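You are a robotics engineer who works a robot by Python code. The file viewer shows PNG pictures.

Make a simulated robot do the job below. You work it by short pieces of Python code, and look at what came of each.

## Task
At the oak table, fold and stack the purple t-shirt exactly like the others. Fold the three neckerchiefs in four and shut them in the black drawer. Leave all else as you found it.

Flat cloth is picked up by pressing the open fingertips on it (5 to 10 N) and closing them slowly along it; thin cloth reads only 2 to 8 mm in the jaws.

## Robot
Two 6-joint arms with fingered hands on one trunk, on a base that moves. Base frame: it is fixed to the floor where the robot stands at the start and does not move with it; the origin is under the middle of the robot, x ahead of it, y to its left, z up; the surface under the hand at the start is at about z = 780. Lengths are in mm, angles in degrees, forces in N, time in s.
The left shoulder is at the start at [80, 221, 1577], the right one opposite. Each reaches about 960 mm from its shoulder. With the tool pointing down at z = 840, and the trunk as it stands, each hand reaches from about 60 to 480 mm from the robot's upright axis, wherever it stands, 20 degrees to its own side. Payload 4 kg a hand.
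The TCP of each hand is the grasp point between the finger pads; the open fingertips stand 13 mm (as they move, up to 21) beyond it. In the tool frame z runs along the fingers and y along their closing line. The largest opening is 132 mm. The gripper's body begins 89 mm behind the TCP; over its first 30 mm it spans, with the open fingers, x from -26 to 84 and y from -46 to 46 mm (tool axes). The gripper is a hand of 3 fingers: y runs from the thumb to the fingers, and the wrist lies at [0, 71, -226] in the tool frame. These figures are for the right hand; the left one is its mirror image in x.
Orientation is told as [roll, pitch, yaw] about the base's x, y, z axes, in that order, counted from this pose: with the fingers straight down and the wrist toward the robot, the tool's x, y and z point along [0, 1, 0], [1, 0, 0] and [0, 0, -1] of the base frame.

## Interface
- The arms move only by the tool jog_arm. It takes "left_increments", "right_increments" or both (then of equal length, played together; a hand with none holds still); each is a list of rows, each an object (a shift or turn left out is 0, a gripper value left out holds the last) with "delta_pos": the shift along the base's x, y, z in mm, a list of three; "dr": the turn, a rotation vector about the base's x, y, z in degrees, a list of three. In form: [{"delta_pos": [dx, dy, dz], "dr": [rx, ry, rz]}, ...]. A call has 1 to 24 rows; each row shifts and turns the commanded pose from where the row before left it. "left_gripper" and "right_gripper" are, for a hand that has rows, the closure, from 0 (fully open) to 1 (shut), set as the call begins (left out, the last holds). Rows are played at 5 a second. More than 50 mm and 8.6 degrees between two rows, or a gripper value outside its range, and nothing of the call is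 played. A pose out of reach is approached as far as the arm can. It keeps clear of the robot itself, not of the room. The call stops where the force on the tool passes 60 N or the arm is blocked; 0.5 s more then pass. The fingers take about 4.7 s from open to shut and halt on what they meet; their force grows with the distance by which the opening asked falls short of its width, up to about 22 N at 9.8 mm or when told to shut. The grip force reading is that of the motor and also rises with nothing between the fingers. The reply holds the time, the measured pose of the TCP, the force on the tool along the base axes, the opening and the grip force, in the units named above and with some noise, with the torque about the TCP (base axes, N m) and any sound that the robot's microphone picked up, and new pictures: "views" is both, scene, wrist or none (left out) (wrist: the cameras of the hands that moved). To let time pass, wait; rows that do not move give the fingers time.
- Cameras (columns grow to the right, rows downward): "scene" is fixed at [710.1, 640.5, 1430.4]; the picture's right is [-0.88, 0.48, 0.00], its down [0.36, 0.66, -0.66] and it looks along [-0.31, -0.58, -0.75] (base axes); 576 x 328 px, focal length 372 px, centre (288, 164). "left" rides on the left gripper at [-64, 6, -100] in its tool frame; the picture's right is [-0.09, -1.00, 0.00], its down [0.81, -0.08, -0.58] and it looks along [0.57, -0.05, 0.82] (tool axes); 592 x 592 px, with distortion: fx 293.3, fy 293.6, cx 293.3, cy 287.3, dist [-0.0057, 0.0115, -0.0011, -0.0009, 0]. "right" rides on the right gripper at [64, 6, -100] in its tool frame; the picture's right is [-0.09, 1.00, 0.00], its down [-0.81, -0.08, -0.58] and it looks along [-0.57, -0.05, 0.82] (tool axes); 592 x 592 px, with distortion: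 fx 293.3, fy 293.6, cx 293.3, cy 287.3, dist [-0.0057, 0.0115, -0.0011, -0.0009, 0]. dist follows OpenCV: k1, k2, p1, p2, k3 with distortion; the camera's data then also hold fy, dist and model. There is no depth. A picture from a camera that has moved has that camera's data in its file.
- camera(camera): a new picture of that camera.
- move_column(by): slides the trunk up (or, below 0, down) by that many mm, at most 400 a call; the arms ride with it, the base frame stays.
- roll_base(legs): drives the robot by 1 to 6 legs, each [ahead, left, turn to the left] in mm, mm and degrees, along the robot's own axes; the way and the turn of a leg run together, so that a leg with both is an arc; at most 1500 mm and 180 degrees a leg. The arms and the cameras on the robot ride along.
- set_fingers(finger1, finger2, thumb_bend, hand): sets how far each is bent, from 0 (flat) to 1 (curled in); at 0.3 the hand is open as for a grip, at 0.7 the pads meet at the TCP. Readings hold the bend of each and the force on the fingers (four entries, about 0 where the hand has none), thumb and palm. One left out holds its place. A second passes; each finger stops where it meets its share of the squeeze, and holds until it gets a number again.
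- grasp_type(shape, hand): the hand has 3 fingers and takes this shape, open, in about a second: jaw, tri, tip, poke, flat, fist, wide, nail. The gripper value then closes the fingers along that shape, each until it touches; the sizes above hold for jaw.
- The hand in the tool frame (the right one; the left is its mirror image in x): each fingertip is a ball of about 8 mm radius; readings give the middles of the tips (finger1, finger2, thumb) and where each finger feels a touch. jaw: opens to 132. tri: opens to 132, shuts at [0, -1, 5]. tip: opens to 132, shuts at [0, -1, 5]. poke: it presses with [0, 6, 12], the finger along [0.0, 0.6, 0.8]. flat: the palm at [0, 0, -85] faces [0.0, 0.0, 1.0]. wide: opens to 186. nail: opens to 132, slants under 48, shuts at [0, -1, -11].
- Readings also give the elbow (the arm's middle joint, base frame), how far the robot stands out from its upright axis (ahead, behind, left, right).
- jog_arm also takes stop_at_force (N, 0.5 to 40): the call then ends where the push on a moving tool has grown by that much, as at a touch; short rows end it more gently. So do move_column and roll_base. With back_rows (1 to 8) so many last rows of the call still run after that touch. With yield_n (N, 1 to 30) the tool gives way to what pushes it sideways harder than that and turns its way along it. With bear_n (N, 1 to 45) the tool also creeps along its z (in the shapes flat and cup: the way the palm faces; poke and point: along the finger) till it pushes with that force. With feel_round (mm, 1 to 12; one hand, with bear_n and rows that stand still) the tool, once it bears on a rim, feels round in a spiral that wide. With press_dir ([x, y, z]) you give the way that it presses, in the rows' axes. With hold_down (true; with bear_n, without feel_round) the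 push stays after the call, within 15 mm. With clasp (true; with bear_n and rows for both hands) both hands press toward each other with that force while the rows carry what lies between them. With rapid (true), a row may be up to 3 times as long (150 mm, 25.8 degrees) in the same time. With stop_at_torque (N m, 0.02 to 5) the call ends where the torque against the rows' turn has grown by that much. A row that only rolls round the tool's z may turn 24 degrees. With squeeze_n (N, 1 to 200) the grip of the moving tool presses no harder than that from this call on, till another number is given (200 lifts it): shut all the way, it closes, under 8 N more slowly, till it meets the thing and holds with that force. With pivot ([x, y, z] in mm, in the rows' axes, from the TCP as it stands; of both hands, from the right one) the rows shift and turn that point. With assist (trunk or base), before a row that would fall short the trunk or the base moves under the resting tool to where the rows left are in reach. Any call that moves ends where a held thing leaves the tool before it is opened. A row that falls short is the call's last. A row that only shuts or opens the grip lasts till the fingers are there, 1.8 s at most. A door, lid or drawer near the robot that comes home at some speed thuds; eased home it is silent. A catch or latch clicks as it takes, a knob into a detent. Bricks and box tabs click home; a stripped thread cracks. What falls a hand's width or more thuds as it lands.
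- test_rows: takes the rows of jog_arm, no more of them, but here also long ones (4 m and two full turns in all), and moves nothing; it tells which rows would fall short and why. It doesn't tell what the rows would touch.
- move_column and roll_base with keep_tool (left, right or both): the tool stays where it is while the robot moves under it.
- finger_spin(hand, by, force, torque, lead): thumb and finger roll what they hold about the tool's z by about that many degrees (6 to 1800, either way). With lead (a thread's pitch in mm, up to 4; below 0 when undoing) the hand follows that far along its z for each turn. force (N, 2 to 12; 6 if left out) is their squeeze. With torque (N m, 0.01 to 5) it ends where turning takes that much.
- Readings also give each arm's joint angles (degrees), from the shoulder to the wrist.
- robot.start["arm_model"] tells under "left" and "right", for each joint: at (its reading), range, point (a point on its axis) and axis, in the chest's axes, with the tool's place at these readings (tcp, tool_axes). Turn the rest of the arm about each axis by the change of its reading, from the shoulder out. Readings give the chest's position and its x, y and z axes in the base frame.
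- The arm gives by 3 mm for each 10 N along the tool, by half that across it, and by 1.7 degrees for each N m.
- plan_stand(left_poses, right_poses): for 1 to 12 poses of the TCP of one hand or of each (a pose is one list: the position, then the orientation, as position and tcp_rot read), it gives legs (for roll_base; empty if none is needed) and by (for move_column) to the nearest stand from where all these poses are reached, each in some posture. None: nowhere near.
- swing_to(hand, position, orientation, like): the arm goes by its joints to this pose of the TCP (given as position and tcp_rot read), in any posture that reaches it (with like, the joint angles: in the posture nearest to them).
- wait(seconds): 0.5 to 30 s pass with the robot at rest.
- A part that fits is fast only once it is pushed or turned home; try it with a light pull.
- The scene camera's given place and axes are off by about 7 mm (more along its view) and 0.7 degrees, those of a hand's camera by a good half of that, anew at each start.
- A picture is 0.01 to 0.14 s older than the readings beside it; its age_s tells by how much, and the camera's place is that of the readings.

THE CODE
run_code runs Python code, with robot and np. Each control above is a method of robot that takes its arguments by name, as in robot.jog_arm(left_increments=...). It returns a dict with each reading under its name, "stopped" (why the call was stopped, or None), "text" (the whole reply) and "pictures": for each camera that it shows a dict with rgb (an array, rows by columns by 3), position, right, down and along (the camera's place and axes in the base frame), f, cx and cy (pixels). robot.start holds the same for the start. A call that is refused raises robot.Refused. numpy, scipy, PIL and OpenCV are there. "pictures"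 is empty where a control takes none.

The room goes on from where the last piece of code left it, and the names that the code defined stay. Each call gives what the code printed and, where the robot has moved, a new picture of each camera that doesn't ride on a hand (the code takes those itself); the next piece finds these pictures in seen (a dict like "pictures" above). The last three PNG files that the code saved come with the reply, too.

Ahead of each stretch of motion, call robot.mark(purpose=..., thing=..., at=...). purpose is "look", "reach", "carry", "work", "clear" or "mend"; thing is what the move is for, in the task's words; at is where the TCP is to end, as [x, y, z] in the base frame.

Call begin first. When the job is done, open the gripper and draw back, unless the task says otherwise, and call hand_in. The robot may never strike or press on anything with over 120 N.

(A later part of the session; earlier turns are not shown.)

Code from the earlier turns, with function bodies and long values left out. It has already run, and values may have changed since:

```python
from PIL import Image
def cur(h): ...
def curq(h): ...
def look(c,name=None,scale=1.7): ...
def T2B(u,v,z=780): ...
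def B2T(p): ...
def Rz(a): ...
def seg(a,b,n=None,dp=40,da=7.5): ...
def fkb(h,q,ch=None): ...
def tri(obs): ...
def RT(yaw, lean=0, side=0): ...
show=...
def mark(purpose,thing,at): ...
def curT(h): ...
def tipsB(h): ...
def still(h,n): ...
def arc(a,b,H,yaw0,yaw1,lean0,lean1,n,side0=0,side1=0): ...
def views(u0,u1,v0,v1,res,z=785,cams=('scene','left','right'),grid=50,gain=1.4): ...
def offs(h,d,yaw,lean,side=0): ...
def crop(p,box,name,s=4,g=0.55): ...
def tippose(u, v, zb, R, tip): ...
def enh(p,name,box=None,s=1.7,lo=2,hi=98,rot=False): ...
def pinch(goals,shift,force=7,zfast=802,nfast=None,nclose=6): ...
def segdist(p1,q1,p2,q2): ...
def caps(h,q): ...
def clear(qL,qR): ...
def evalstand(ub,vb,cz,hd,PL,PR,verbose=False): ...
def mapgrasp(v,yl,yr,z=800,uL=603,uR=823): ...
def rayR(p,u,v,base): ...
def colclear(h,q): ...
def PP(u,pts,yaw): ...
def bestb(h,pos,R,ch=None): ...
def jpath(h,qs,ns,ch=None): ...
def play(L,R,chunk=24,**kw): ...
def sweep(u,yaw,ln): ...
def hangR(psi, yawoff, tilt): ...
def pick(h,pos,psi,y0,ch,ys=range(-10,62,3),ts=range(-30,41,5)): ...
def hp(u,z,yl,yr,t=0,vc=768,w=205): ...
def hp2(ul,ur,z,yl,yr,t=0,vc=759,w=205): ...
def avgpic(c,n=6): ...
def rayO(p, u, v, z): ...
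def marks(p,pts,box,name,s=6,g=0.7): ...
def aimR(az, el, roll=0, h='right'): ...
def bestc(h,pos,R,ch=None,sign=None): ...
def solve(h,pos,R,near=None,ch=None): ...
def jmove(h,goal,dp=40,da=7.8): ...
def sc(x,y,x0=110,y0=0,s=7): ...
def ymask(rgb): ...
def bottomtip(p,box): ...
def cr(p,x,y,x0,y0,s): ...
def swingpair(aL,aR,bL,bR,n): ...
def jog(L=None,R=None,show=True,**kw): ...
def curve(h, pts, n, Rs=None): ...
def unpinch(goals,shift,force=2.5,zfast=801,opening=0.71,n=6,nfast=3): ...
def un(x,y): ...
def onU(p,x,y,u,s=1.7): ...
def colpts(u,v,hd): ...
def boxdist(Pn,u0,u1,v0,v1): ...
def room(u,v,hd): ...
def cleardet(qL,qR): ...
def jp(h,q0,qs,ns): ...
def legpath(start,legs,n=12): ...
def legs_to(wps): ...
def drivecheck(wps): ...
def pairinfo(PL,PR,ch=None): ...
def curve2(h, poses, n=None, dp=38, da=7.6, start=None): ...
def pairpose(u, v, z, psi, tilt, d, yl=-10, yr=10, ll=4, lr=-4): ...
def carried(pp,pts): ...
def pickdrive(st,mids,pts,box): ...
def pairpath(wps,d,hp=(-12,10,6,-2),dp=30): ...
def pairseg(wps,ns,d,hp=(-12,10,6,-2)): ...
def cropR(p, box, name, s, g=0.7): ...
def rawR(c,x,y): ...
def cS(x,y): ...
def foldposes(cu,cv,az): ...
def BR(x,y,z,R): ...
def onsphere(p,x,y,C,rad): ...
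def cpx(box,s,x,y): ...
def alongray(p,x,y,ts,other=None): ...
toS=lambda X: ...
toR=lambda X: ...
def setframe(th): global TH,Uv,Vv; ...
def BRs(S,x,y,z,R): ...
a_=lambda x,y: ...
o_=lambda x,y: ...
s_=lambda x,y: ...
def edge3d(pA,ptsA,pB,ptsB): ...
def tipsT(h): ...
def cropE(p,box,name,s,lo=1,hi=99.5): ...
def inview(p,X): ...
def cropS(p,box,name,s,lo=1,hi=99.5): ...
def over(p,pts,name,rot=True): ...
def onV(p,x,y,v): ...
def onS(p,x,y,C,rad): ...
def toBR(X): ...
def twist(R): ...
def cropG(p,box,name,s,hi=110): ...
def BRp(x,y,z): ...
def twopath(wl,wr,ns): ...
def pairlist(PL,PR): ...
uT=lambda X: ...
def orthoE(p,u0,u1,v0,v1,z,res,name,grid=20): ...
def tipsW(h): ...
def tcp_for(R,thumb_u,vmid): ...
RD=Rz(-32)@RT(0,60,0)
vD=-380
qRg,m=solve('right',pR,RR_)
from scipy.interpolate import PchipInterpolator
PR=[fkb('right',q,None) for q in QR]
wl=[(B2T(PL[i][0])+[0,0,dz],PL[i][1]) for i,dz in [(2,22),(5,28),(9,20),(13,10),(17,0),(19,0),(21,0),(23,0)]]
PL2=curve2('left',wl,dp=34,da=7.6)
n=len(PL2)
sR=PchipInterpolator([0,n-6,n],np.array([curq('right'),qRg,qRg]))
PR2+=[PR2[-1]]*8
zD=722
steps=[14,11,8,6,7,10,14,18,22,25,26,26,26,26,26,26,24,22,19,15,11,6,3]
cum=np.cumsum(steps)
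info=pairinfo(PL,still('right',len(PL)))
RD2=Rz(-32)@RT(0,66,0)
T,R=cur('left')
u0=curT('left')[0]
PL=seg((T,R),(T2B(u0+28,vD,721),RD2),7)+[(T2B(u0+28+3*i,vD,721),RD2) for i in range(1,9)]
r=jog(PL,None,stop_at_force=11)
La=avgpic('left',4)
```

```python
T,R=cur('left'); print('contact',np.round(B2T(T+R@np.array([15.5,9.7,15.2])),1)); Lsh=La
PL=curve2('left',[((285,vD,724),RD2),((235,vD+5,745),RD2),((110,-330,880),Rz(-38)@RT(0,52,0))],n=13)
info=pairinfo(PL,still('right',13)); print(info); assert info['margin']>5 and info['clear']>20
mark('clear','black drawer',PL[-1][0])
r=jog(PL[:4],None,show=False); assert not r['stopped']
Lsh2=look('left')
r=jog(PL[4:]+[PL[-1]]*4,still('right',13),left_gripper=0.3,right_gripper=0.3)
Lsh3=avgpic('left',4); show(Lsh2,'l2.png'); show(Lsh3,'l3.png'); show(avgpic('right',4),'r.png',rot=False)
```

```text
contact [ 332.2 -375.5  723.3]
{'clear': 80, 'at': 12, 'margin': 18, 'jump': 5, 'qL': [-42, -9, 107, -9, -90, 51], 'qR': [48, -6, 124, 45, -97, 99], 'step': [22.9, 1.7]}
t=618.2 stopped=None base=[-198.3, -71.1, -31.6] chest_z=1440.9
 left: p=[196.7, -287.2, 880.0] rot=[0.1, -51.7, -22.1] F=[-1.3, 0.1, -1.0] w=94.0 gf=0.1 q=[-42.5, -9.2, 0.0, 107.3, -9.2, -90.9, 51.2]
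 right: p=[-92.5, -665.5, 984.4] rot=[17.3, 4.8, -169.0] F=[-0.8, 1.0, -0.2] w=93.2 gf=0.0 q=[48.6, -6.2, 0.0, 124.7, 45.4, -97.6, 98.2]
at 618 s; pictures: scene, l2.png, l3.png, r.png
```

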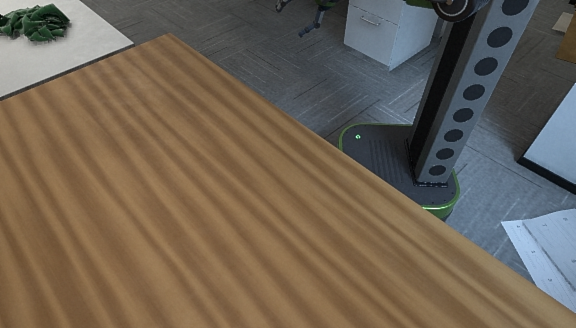

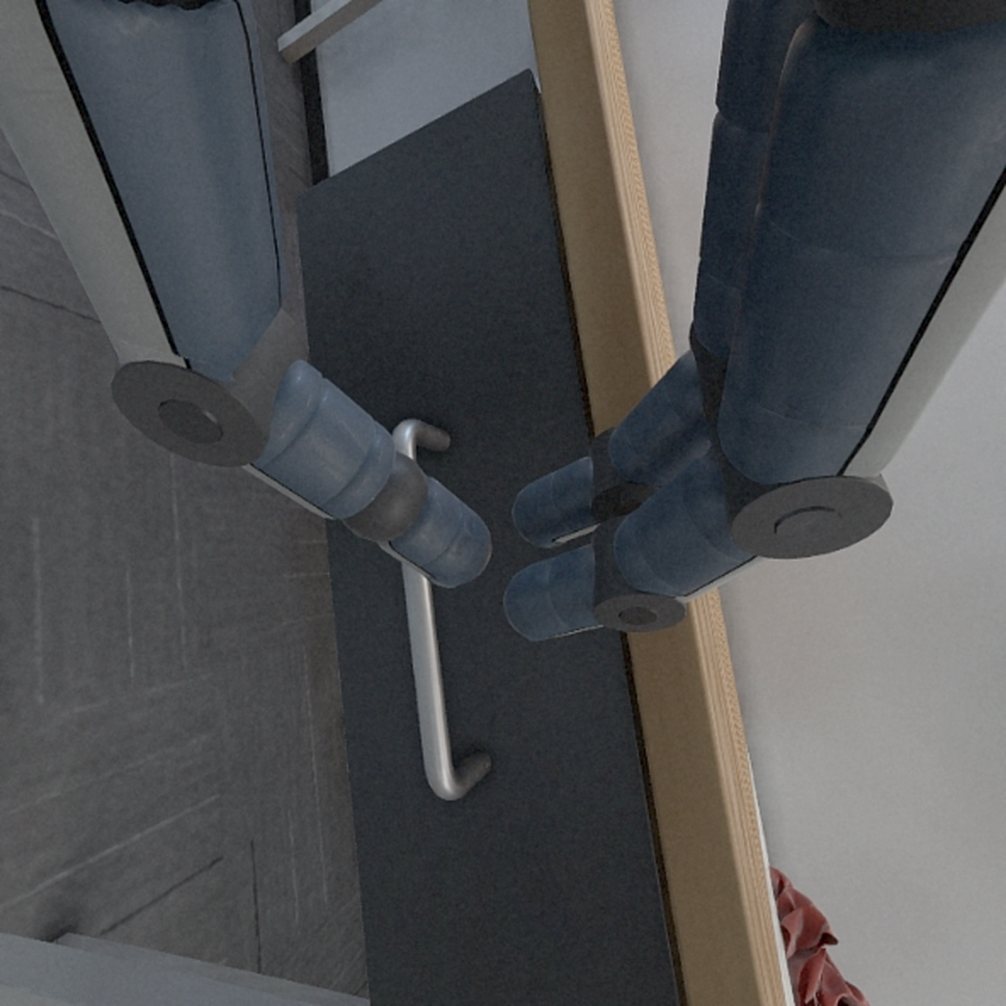

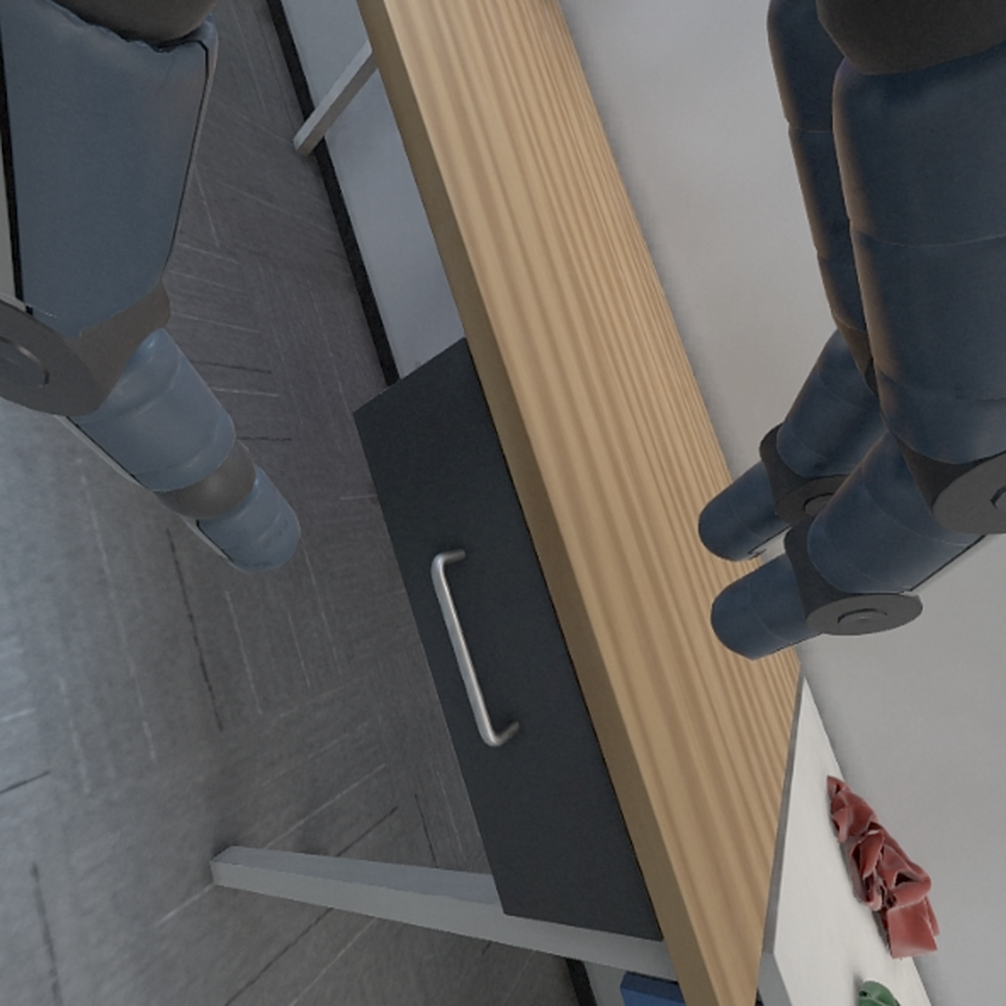

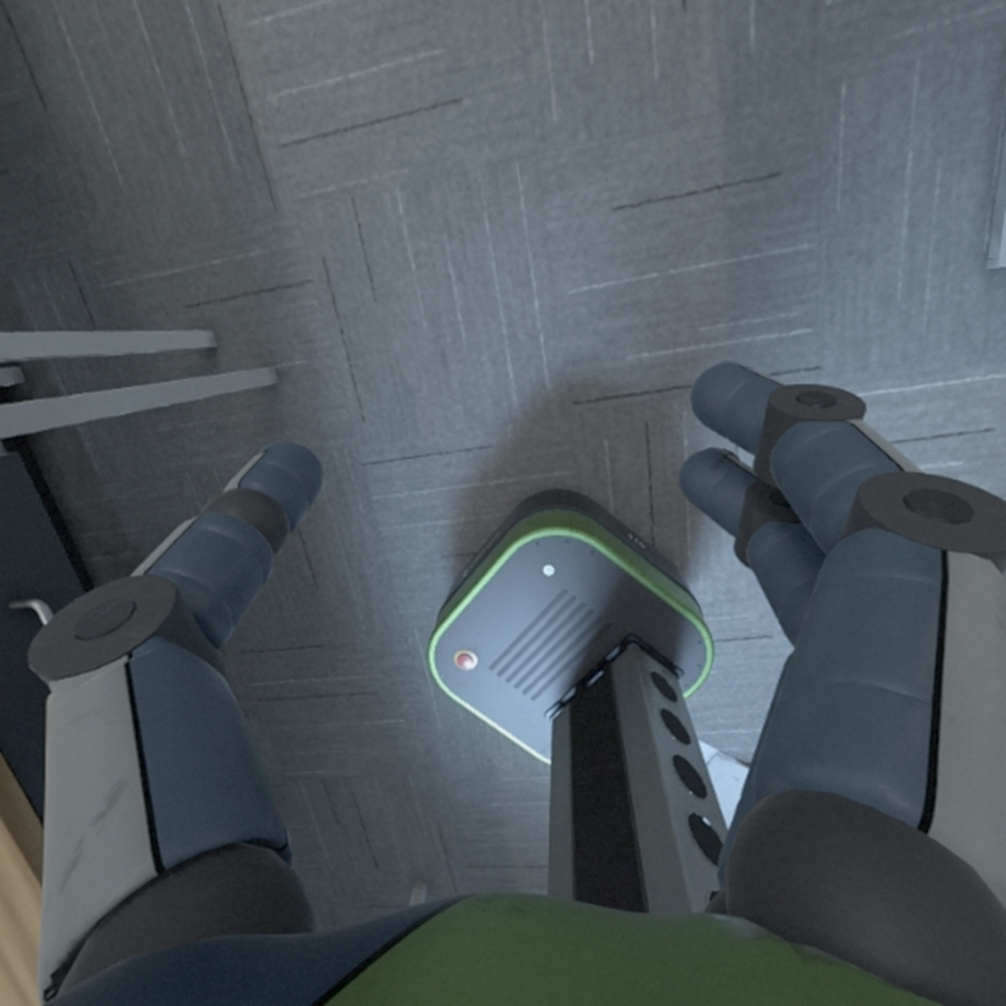

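```python
for nm,ob in [('post R',[(Lsh,(455,862)),(Lsh2,(483,762)),(Lsh3,(513,729))]),('bar end R',[(Lsh,(385,935)),(Lsh2,(447,788)),(Lsh3,(493,740))]),('post L',[(Lsh,(398,365)),(Lsh2,(443,440)),(Lsh3,(460,555))])]:
    X,e=tri([(p,*un(*q),1.7) for p,q in ob]); print(nm,np.round(B2T(X),1),e)
s0=robot.start['pictures']['scene']['rgb']; s1=avgpic('scene',6)['rgb']
Image.fromarray(np.vstack([s0,s1])).resize((1008,1148),Image.LANCZOS).save('s.png')
print(curT('left'),curT('right'))
```

```text
post R [ 321.5 -463.6  687.3] [np.float64(0.5), np.float64(0.7), np.float64(1.0)]
bar end R [ 291.8 -460.1  688.3] [np.float64(1.2), np.float64(0.5), np.float64(1.6)]
post L [ 322.2 -322.3  687.6] [np.float64(0.1), np.float64(0.2), np.float64(0.3)]
[ 109.9 -330.3  880. ] [-272.4 -614.2  984.4]
at 618 s; pictures: s.png
```

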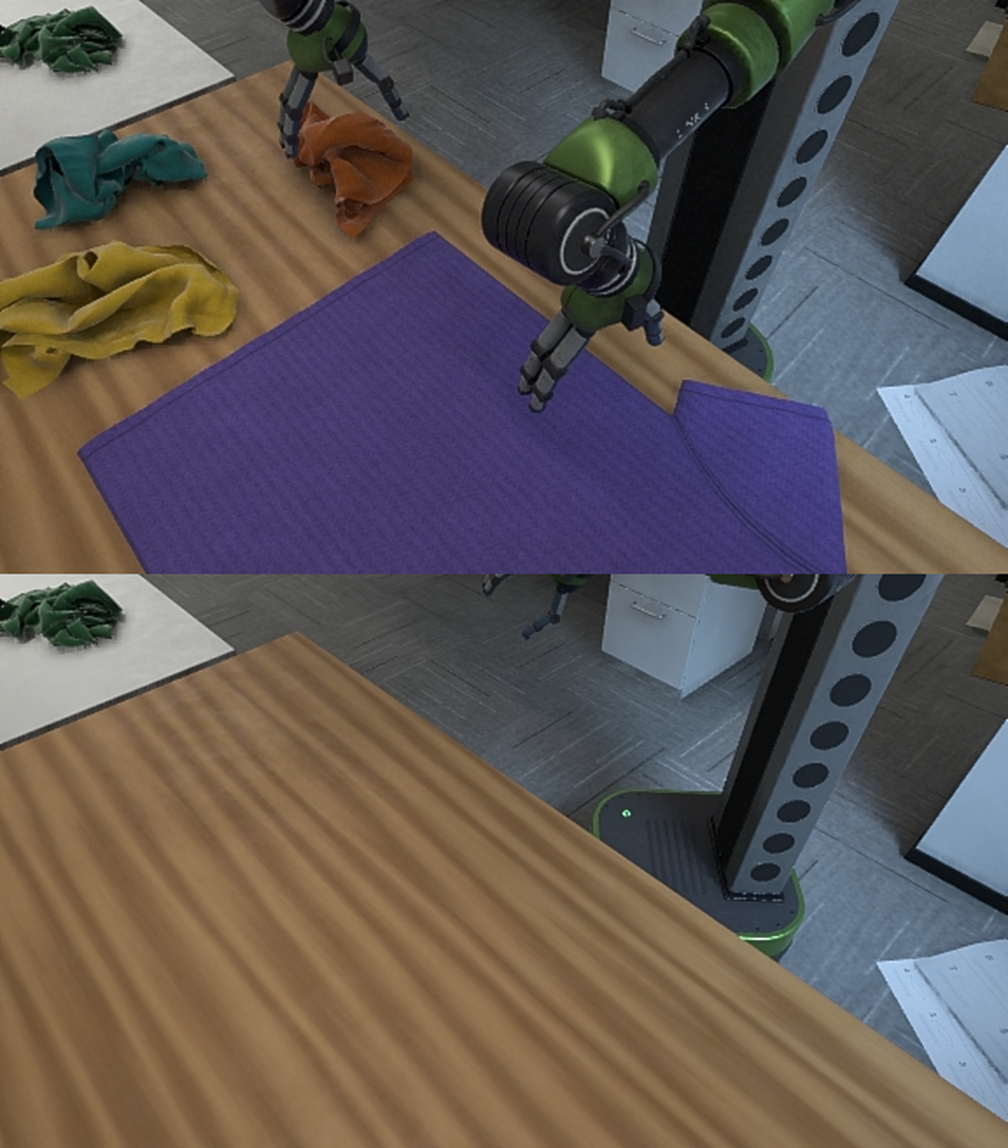

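Request:
hand_in()

```text
Handed in.
```

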